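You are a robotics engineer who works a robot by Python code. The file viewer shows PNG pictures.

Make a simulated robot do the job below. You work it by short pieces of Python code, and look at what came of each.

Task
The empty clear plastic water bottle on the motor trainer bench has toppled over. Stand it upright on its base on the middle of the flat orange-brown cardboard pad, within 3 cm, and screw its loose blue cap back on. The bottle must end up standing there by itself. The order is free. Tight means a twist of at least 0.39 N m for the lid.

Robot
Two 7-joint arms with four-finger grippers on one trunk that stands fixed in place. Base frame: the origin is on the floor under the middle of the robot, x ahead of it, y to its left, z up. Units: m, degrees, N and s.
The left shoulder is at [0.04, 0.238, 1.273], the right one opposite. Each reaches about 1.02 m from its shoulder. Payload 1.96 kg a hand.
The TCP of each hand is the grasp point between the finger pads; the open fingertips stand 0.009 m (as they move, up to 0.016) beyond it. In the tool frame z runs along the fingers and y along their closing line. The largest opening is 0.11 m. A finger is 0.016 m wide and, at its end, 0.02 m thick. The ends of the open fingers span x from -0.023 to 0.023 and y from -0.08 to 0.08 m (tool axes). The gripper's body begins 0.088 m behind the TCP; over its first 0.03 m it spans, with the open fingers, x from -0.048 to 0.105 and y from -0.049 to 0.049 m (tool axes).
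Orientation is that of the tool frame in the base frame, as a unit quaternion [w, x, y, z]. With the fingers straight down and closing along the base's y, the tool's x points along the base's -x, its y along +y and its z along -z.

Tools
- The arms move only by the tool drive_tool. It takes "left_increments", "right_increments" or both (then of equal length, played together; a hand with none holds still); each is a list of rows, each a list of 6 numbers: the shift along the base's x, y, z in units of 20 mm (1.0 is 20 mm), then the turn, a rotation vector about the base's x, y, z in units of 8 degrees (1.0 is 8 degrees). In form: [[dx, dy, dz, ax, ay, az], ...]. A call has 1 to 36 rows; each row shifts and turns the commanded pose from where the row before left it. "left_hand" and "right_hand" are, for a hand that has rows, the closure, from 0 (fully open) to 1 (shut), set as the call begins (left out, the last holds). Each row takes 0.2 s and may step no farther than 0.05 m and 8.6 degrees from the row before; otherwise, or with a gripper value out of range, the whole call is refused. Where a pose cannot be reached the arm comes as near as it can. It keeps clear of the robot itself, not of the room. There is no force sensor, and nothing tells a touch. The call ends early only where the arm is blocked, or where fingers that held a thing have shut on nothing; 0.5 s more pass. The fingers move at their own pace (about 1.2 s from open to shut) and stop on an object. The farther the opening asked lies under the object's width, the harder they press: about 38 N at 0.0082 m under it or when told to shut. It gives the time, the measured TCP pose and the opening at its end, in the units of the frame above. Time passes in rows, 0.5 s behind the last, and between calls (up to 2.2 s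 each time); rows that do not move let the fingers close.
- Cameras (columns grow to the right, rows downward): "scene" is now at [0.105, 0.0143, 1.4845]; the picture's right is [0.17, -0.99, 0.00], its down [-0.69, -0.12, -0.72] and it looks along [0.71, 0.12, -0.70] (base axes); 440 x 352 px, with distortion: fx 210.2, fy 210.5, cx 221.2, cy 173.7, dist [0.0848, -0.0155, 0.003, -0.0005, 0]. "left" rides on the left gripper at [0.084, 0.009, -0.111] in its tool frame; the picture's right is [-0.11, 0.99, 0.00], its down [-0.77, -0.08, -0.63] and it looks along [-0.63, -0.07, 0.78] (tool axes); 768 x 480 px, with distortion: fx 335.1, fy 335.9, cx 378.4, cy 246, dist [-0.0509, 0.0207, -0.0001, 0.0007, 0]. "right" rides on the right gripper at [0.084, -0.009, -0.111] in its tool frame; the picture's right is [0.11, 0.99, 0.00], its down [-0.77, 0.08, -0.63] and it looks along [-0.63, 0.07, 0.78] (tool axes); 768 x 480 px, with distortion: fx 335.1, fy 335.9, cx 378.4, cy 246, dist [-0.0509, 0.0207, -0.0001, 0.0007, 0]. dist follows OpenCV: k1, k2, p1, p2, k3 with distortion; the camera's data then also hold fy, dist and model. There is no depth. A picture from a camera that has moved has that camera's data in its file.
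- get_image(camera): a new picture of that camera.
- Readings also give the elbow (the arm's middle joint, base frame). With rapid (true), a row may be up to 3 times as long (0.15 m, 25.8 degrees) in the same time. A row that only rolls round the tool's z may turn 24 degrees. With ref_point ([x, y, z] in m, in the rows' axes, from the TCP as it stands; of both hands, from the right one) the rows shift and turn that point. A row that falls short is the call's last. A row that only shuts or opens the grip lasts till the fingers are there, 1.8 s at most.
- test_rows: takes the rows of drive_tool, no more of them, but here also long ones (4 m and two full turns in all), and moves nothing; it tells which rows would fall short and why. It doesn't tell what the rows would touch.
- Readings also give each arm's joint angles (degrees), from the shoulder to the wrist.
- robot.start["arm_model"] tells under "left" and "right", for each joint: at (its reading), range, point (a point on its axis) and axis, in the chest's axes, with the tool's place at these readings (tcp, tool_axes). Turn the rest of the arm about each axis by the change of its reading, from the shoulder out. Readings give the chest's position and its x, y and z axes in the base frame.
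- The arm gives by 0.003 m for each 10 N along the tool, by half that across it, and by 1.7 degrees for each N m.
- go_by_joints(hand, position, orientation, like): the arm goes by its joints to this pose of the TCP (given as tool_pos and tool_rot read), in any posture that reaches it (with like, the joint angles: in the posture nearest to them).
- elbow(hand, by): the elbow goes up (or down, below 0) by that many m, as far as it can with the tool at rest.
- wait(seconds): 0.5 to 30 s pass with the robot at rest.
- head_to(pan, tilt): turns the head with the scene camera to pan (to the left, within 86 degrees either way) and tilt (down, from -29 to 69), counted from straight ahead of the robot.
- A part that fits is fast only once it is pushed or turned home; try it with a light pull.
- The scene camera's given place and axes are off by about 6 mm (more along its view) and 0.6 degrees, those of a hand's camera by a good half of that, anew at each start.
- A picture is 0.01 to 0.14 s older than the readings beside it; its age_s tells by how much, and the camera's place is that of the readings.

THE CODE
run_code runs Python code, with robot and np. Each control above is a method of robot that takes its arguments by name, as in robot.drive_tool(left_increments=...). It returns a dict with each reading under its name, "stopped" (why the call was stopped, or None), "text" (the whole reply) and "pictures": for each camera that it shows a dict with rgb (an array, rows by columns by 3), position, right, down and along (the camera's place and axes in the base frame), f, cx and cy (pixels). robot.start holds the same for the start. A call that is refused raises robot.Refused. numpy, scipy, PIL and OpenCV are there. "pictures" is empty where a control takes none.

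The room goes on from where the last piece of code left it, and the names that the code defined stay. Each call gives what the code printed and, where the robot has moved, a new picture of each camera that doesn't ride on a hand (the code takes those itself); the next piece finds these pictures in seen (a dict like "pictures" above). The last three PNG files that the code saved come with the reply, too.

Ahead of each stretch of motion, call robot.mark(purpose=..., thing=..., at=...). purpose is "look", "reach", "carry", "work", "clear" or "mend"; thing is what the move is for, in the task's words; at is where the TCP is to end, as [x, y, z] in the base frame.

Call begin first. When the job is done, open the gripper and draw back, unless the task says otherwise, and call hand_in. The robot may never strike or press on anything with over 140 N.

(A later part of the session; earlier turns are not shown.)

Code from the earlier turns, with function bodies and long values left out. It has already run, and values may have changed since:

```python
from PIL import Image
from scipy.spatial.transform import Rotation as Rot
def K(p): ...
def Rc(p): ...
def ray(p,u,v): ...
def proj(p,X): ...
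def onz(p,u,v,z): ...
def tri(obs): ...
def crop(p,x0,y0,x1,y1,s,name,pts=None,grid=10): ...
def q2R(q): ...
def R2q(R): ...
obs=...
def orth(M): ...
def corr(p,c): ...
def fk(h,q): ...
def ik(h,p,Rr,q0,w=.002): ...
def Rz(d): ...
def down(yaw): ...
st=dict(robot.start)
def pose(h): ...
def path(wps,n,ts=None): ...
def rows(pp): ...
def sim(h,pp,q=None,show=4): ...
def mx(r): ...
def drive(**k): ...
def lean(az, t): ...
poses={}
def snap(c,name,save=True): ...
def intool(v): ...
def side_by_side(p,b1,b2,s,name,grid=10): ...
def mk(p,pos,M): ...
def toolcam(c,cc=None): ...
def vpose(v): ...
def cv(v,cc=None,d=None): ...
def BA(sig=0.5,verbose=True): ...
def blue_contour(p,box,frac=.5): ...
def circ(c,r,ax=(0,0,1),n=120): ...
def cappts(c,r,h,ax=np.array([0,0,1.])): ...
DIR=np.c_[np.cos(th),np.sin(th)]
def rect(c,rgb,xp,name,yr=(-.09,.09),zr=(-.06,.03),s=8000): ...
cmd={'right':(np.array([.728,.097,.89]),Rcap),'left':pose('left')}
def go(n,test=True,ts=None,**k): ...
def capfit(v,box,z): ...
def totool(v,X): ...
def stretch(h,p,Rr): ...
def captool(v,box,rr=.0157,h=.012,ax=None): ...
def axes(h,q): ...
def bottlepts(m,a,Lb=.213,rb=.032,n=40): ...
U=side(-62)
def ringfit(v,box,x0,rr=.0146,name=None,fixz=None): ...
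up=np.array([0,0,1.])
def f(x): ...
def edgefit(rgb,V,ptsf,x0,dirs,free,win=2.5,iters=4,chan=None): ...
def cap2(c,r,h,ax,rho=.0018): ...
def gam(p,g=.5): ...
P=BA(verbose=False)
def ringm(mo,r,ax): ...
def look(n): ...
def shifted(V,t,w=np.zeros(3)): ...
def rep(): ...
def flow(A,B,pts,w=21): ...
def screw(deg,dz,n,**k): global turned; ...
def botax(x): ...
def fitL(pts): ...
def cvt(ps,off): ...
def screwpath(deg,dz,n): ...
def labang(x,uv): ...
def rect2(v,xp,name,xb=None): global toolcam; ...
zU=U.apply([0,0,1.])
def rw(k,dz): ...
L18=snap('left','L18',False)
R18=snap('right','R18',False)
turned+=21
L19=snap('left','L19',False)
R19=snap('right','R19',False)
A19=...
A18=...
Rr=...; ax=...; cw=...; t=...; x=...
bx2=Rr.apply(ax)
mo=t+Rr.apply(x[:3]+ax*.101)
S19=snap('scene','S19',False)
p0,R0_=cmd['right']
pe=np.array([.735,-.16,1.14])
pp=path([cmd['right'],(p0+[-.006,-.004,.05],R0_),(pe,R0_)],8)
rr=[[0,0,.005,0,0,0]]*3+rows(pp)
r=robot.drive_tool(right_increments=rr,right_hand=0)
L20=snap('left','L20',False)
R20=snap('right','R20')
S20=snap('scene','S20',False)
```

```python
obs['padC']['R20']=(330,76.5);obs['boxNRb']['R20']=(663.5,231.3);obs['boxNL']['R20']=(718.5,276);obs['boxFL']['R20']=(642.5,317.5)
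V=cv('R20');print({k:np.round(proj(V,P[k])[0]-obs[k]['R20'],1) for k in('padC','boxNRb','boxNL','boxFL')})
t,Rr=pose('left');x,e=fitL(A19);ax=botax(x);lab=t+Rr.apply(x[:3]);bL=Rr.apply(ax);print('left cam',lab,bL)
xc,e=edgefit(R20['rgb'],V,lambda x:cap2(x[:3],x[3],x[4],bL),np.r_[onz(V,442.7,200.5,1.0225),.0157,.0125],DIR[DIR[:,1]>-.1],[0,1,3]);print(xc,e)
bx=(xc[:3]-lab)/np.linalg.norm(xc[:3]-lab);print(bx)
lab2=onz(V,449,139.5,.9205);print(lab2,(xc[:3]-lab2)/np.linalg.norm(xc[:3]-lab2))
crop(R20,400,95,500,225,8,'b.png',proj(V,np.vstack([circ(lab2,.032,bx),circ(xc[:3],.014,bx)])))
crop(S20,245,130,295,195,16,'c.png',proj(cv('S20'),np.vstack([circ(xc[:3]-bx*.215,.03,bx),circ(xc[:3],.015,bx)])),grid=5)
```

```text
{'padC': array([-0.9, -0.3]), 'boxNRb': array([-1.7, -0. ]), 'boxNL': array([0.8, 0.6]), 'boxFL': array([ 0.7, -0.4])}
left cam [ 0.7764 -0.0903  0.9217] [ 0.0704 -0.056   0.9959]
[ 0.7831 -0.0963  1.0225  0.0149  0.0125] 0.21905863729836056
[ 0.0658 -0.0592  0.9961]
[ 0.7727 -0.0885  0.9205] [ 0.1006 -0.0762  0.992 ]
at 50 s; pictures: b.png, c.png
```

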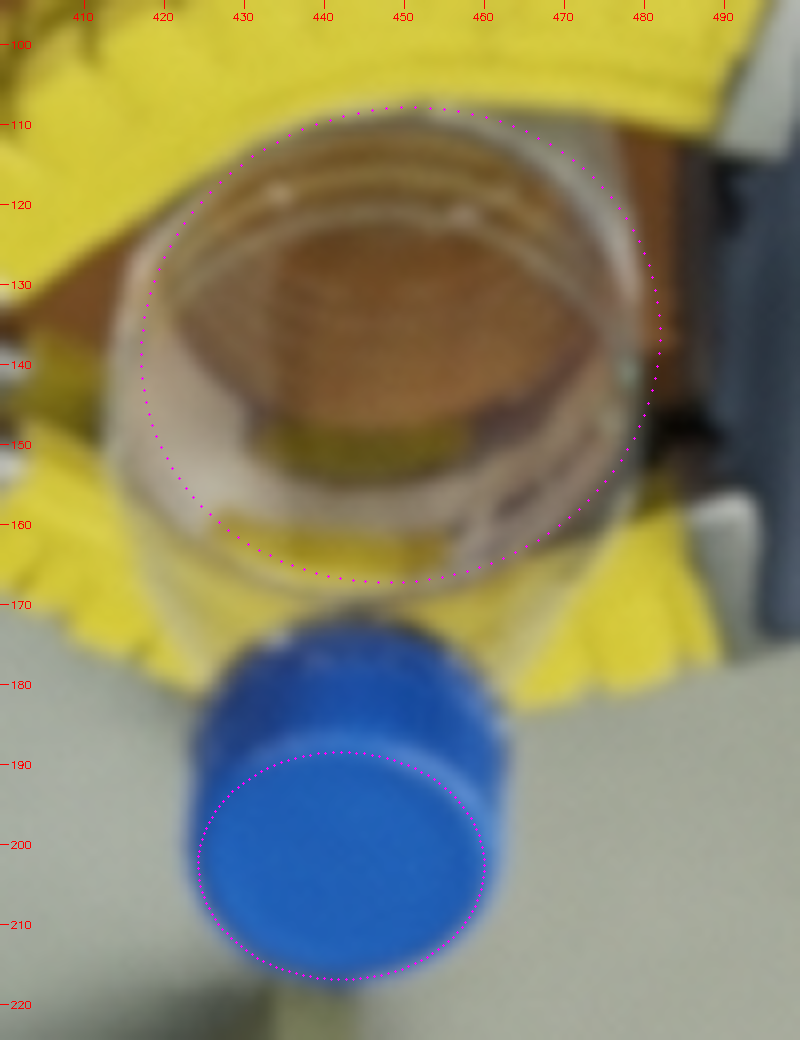

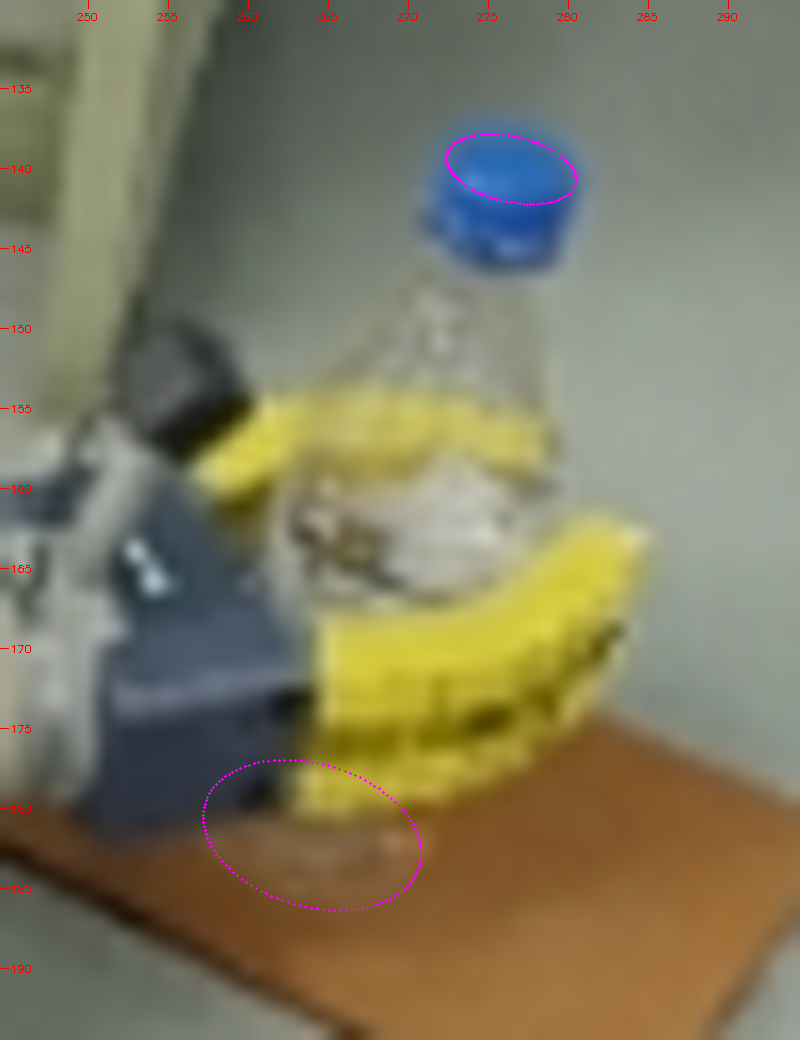

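```python
bx=np.array([.062,-.053,.9967]);rv=np.cross(bx,up);pl,Rl=cmd['left'];b0=lab-bx*.1125+(pl-t);off=Rl.inv().apply(b0-pl)
db=np.array([.7835-b0[0],-.0995-b0[1],0]);print(b0,db)
def lw(k,dz):
    Rk=Rot.from_rotvec(rv*k)*Rl;return (b0+db*k+[0,0,dz]-Rk.apply(off),Rk)
w=[lw(.05,.005),lw(.95,.004),lw(1,-.0027)];print('wrist',w[-1][0]-w[-1][1].apply([0,0,.228]))
robot.mark(purpose='carry',thing='water bottle',at=w[-1][0].tolist())
r=go(8,left=w,ts={'left':np.array([0,.2,.7,1])});rep()
L21=snap('left','L21',False);R21=snap('right','R21',False);S21=snap('scene','S21',False)
V=cv('R21');m1=np.array([.7835,-.0995,1.019])
crop(R21,370,85,490,225,7,'b.png',proj(V,bottlepts(m1,up,n=60)))
crop(S21,200,125,305,215,11,'c.png',proj(cv('S21'),bottlepts(m1,up)),grid=5)
```

```text
[ 0.7693 -0.084   0.809 ] [ 0.0142 -0.0155  0.    ]
wrist [0.6982 0.0593 0.8791]
left (np.float64(0.005681143029810278), np.float64(1.4020149636136416))
t 51.3 stopped None
left [ 0.8039 -0.142   0.8978] err mm [-0.8 -0.4  1.5] deg [0.15 0.18 0.09] open 0.0241 q [50.8, -11.4, -13.5, 19.2, -79.9, 59.4, -136.3]
["left joints allow a turn about the tool's z of: [30.0, -320.0]"]
left fk [ 0.804  -0.1422  0.898 ] read [0.8039, -0.142, 0.8978] cmd [ 0.8047 -0.1416  0.8963] rot err fk [0.09 0.28 0.04] read [0.15 0.18 0.09] 0.0241
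right fk [ 0.7356 -0.1584  1.1375] read [0.7356, -0.1579, 1.1382] cmd [ 0.735 -0.16   1.14 ] rot err fk [-0.12  0.17  0.14] read [-0.16  0.04  0.35] 0.1104
at 51 s; pictures: scene, b.png, c.png
```

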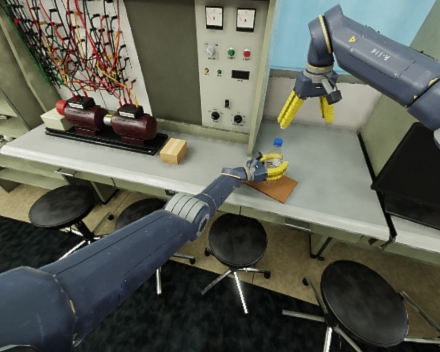

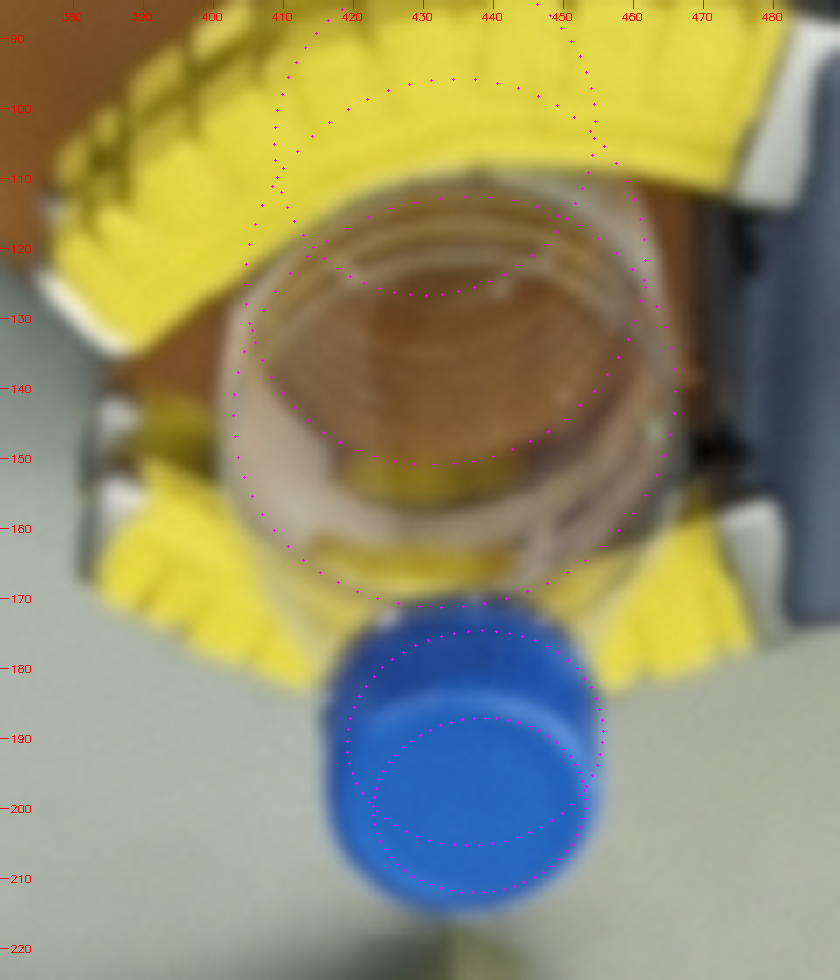

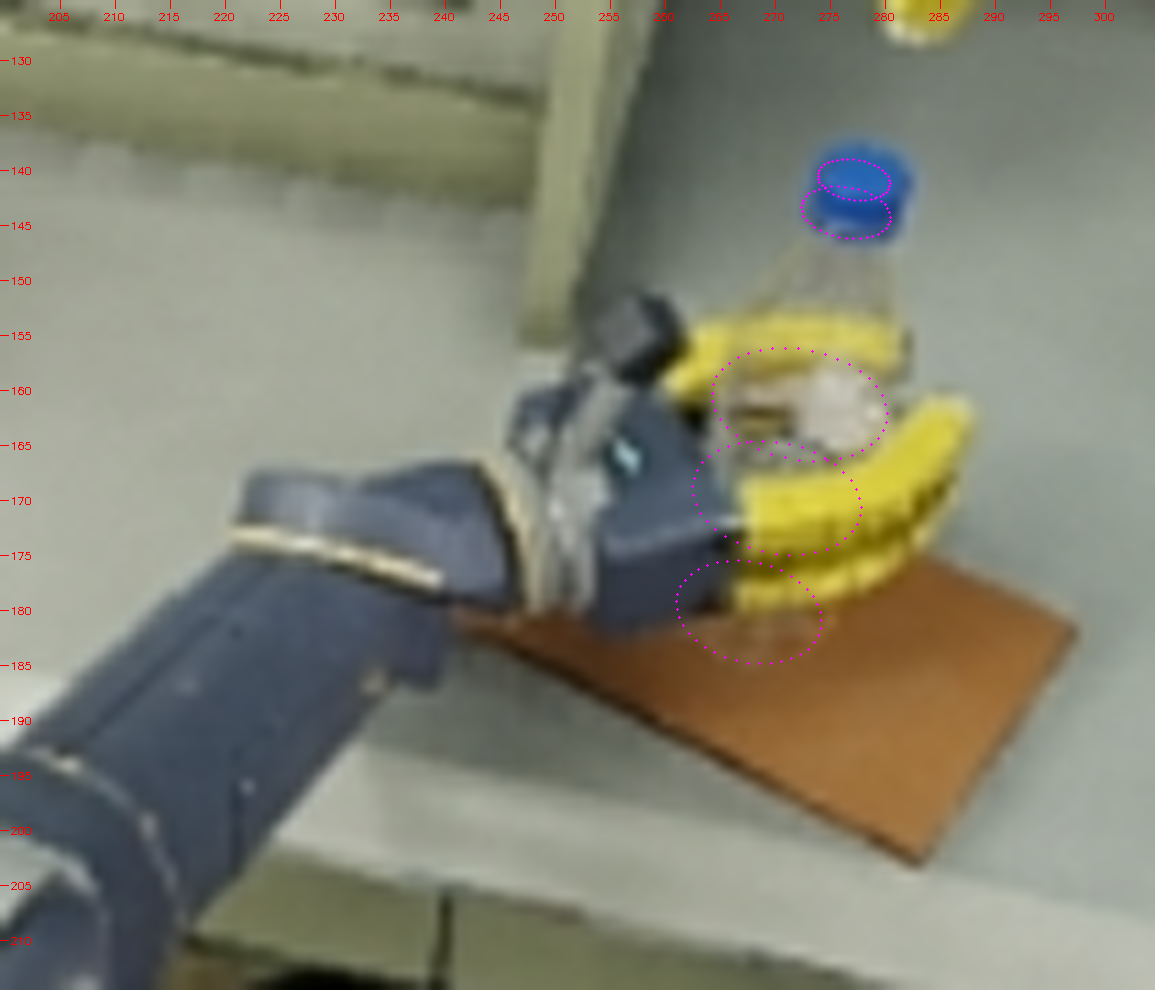

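```python
pl,Rl=cmd['left'];pe=pl-zU*.19+[0,0,.09];robot.mark(purpose='clear',thing='water bottle',at=pe.tolist())
r=robot.drive_tool(left_increments=[[0]*6],left_hand=0);st.update(r);print(r['stopped']);rep()
L22=snap('left','L22');R22=snap('right','R22',False)
crop(R22,340,50,520,235,5,'b.png',proj(cv('R22'),bottlepts(m1,up,n=60)))
```

```text
None
left fk [ 0.8034 -0.1421  0.8959] read [0.8027, -0.1442, 0.8947] cmd [ 0.8047 -0.1416  0.8963] rot err fk [ 0.18  0.04 -0.17] read [ 0.23  0.13 -0.2 ] 0.1098
right fk [ 0.7356 -0.1584  1.1375] read [0.7358, -0.1579, 1.138] cmd [ 0.735 -0.16   1.14 ] rot err fk [-0.12  0.17  0.14] read [-0.04  0.05  0.24] 0.1104
at 53 s; pictures: scene, L22.png, b.png
```

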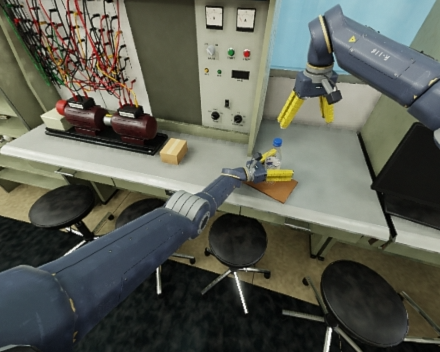

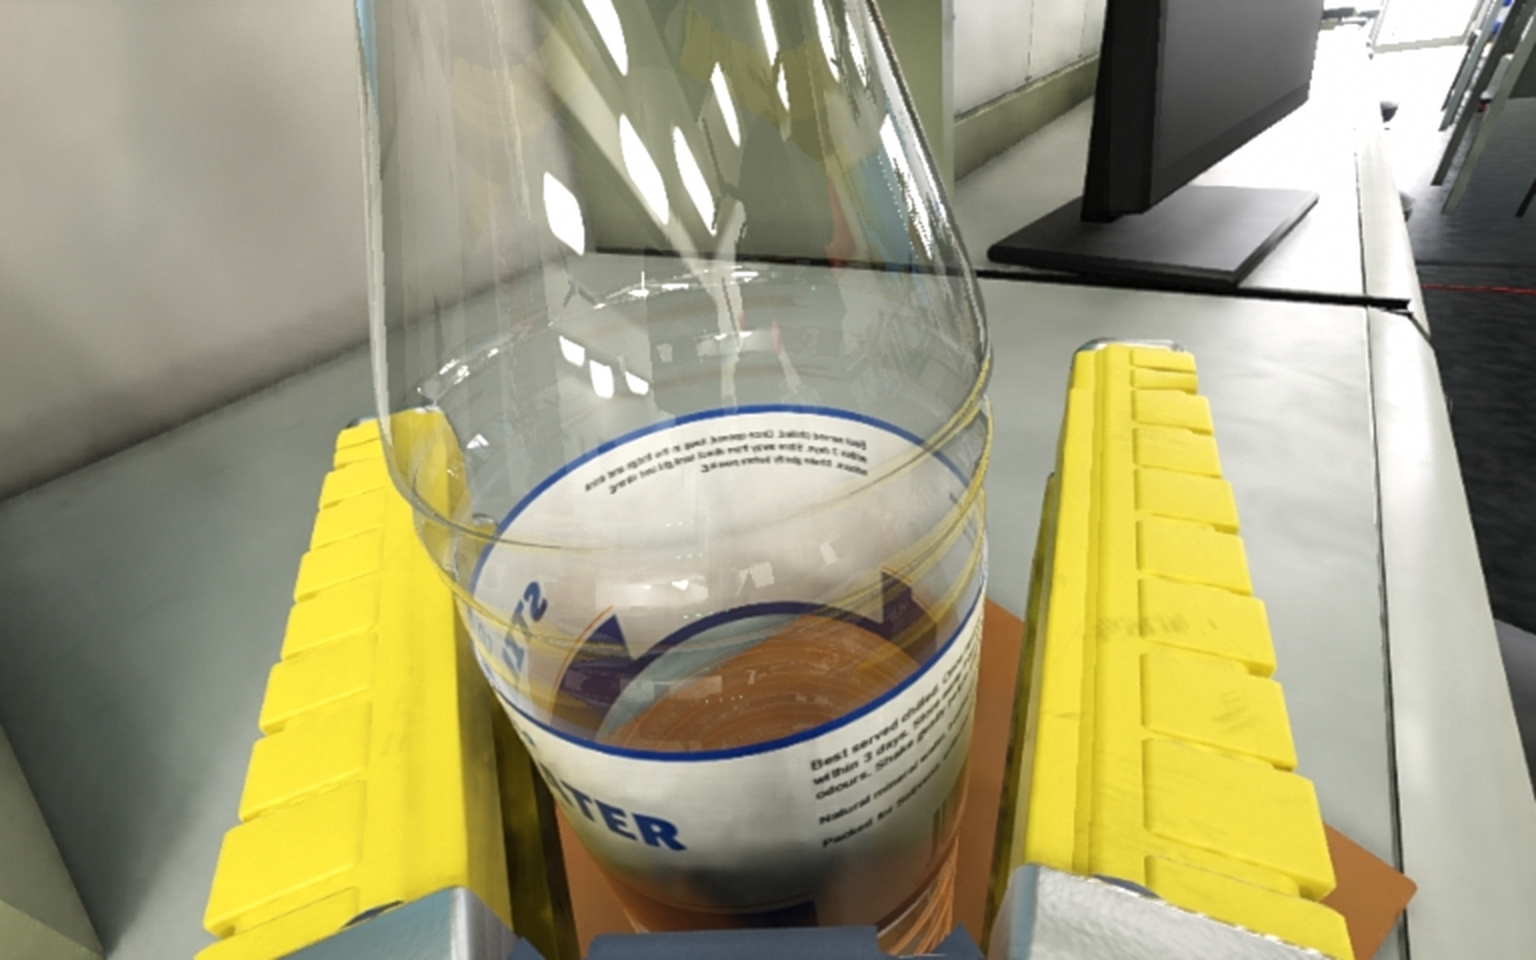

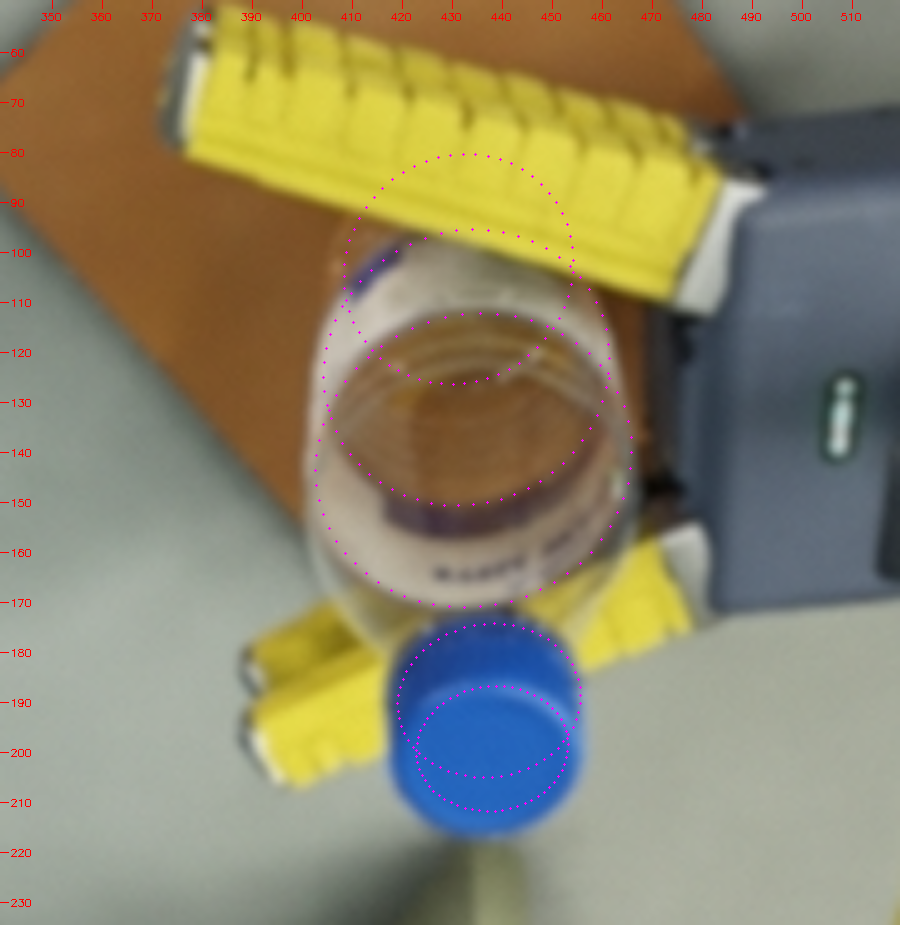

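```python
r=go(11,left=[(pl-zU*.09+U.apply([0,-.004,0])+[0,0,.018],Rl),(pe,U)])
if r:
    L23=snap('left','L23');R23=snap('right','R23');S23=snap('scene','S23',False);crop(S23,140,100,320,215,7,'c.png',proj(cv('S23'),[P[k] for k in('padA','padB','padC','padD','boxNR','boxFR','boxNL','boxFL')]))
```

```text
left (np.float64(0.026663805172877263), np.float64(0.9885818917401463))
t 55.5 stopped None
left [0.7138 0.0281 0.9857] err mm [-1.7  1.9 -0.6] deg [-0.1   0.15 -0.16] open 0.1098 q [30.5, 14.0, -22.2, 83.0, -97.8, 51.7, -79.1]
["left joints allow a turn about the tool's z of: [90.0, -270.0]"]
at 56 s; pictures: scene, L23.png, R23.png, c.png
```

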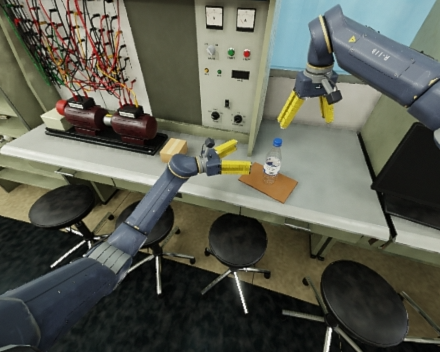

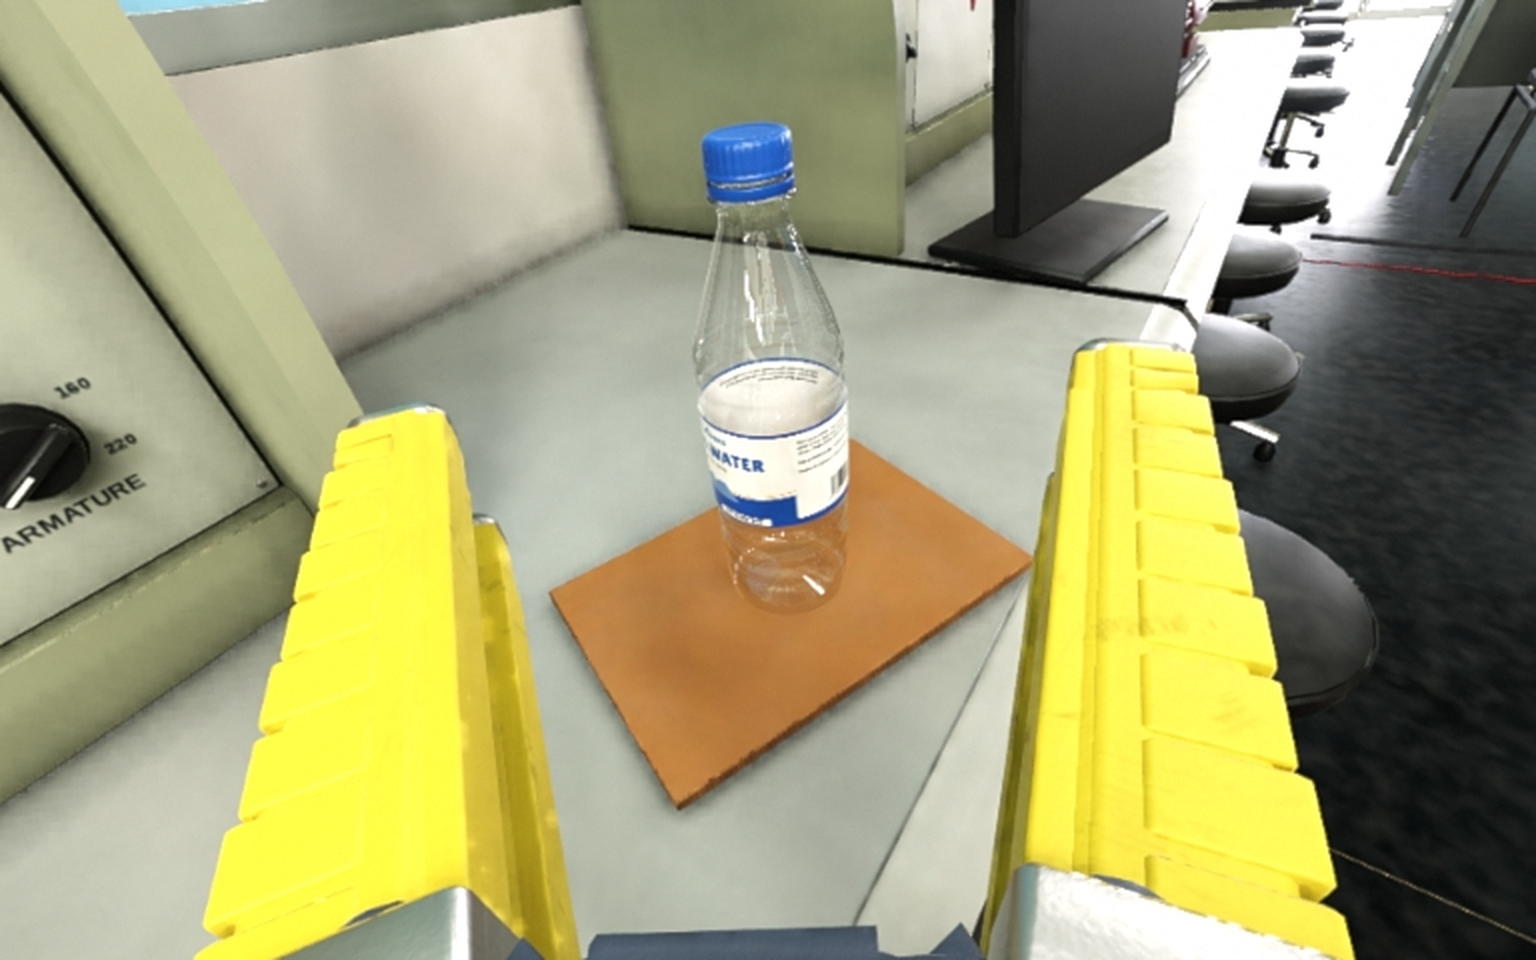

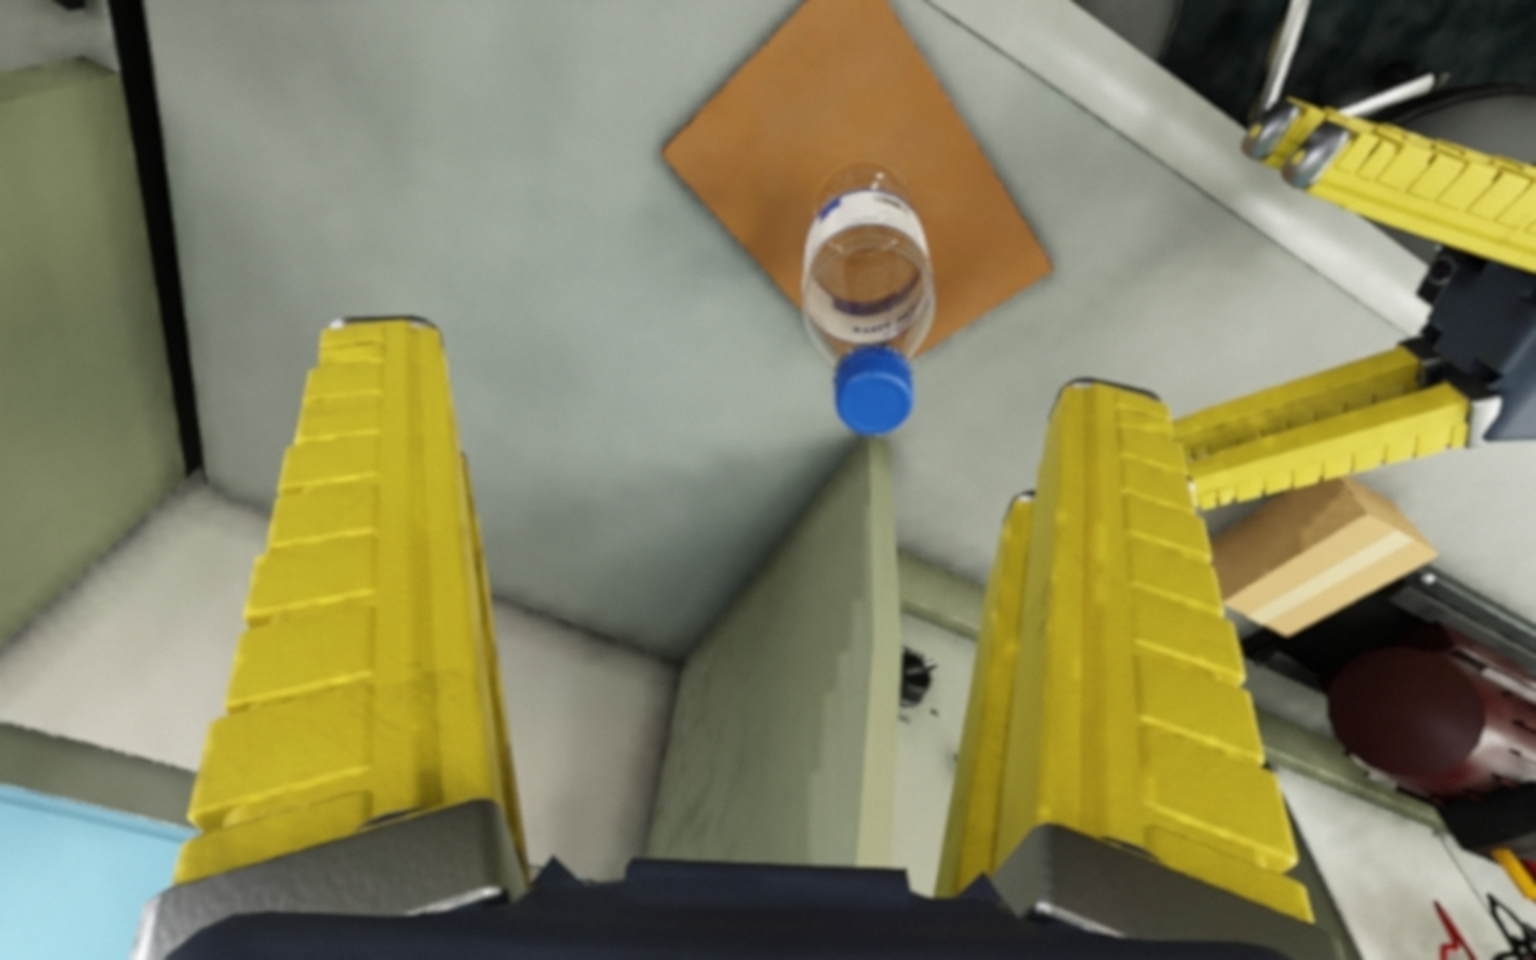

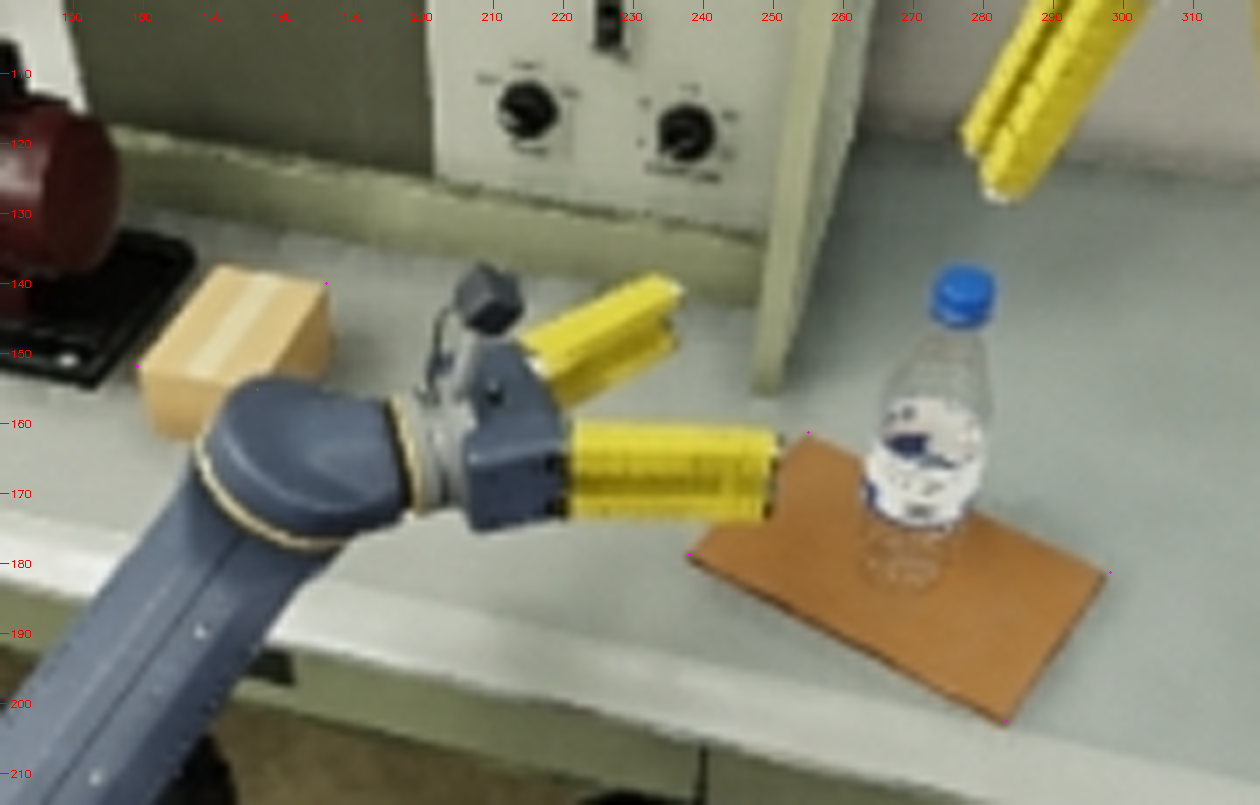

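```python
V=cv('L23');cs=[onz(V,u,v,.805) for u,v in[(275,297),(339,402.5),(516,280)]];print(cs,'mid',(cs[0]+cs[2])/2)
print('base',onz(V,394,285,.805),'cap',tri([(V,373.3,67),(cv('R23'),437,201.5)]))
crop(L23,340,50,410,115,14,'a.png',grid=5)
```

```text
[array([ 0.9001, -0.0362,  0.805 ]), array([0.7691, 0.0336, 0.805 ]), array([ 0.6668, -0.1587,  0.805 ])] mid [ 0.7834 -0.0974  0.805 ]
base [ 0.7849 -0.1032  0.805 ] cap (array([ 0.7825, -0.1008,  1.0229]), [array([-0.5, -0.3]), array([ 0. , -0.5])])
at 56 s; pictures: a.png
```

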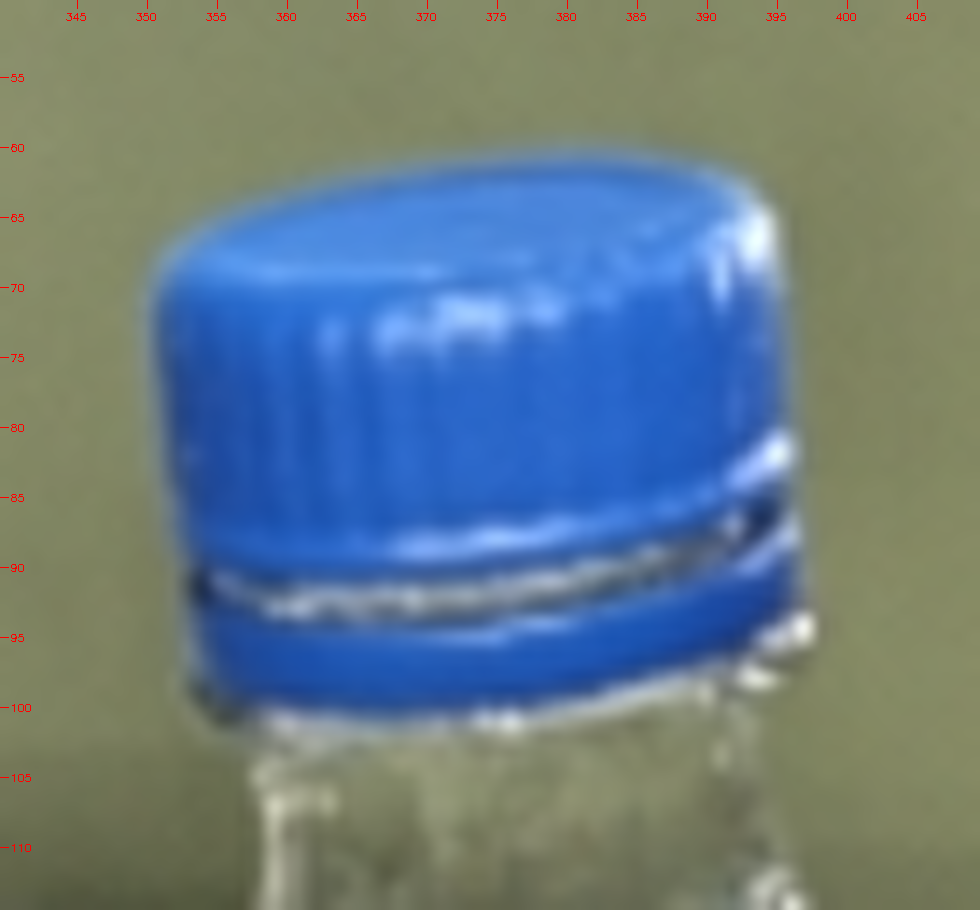

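Request:
hand_in()

```text
Handed in.
```

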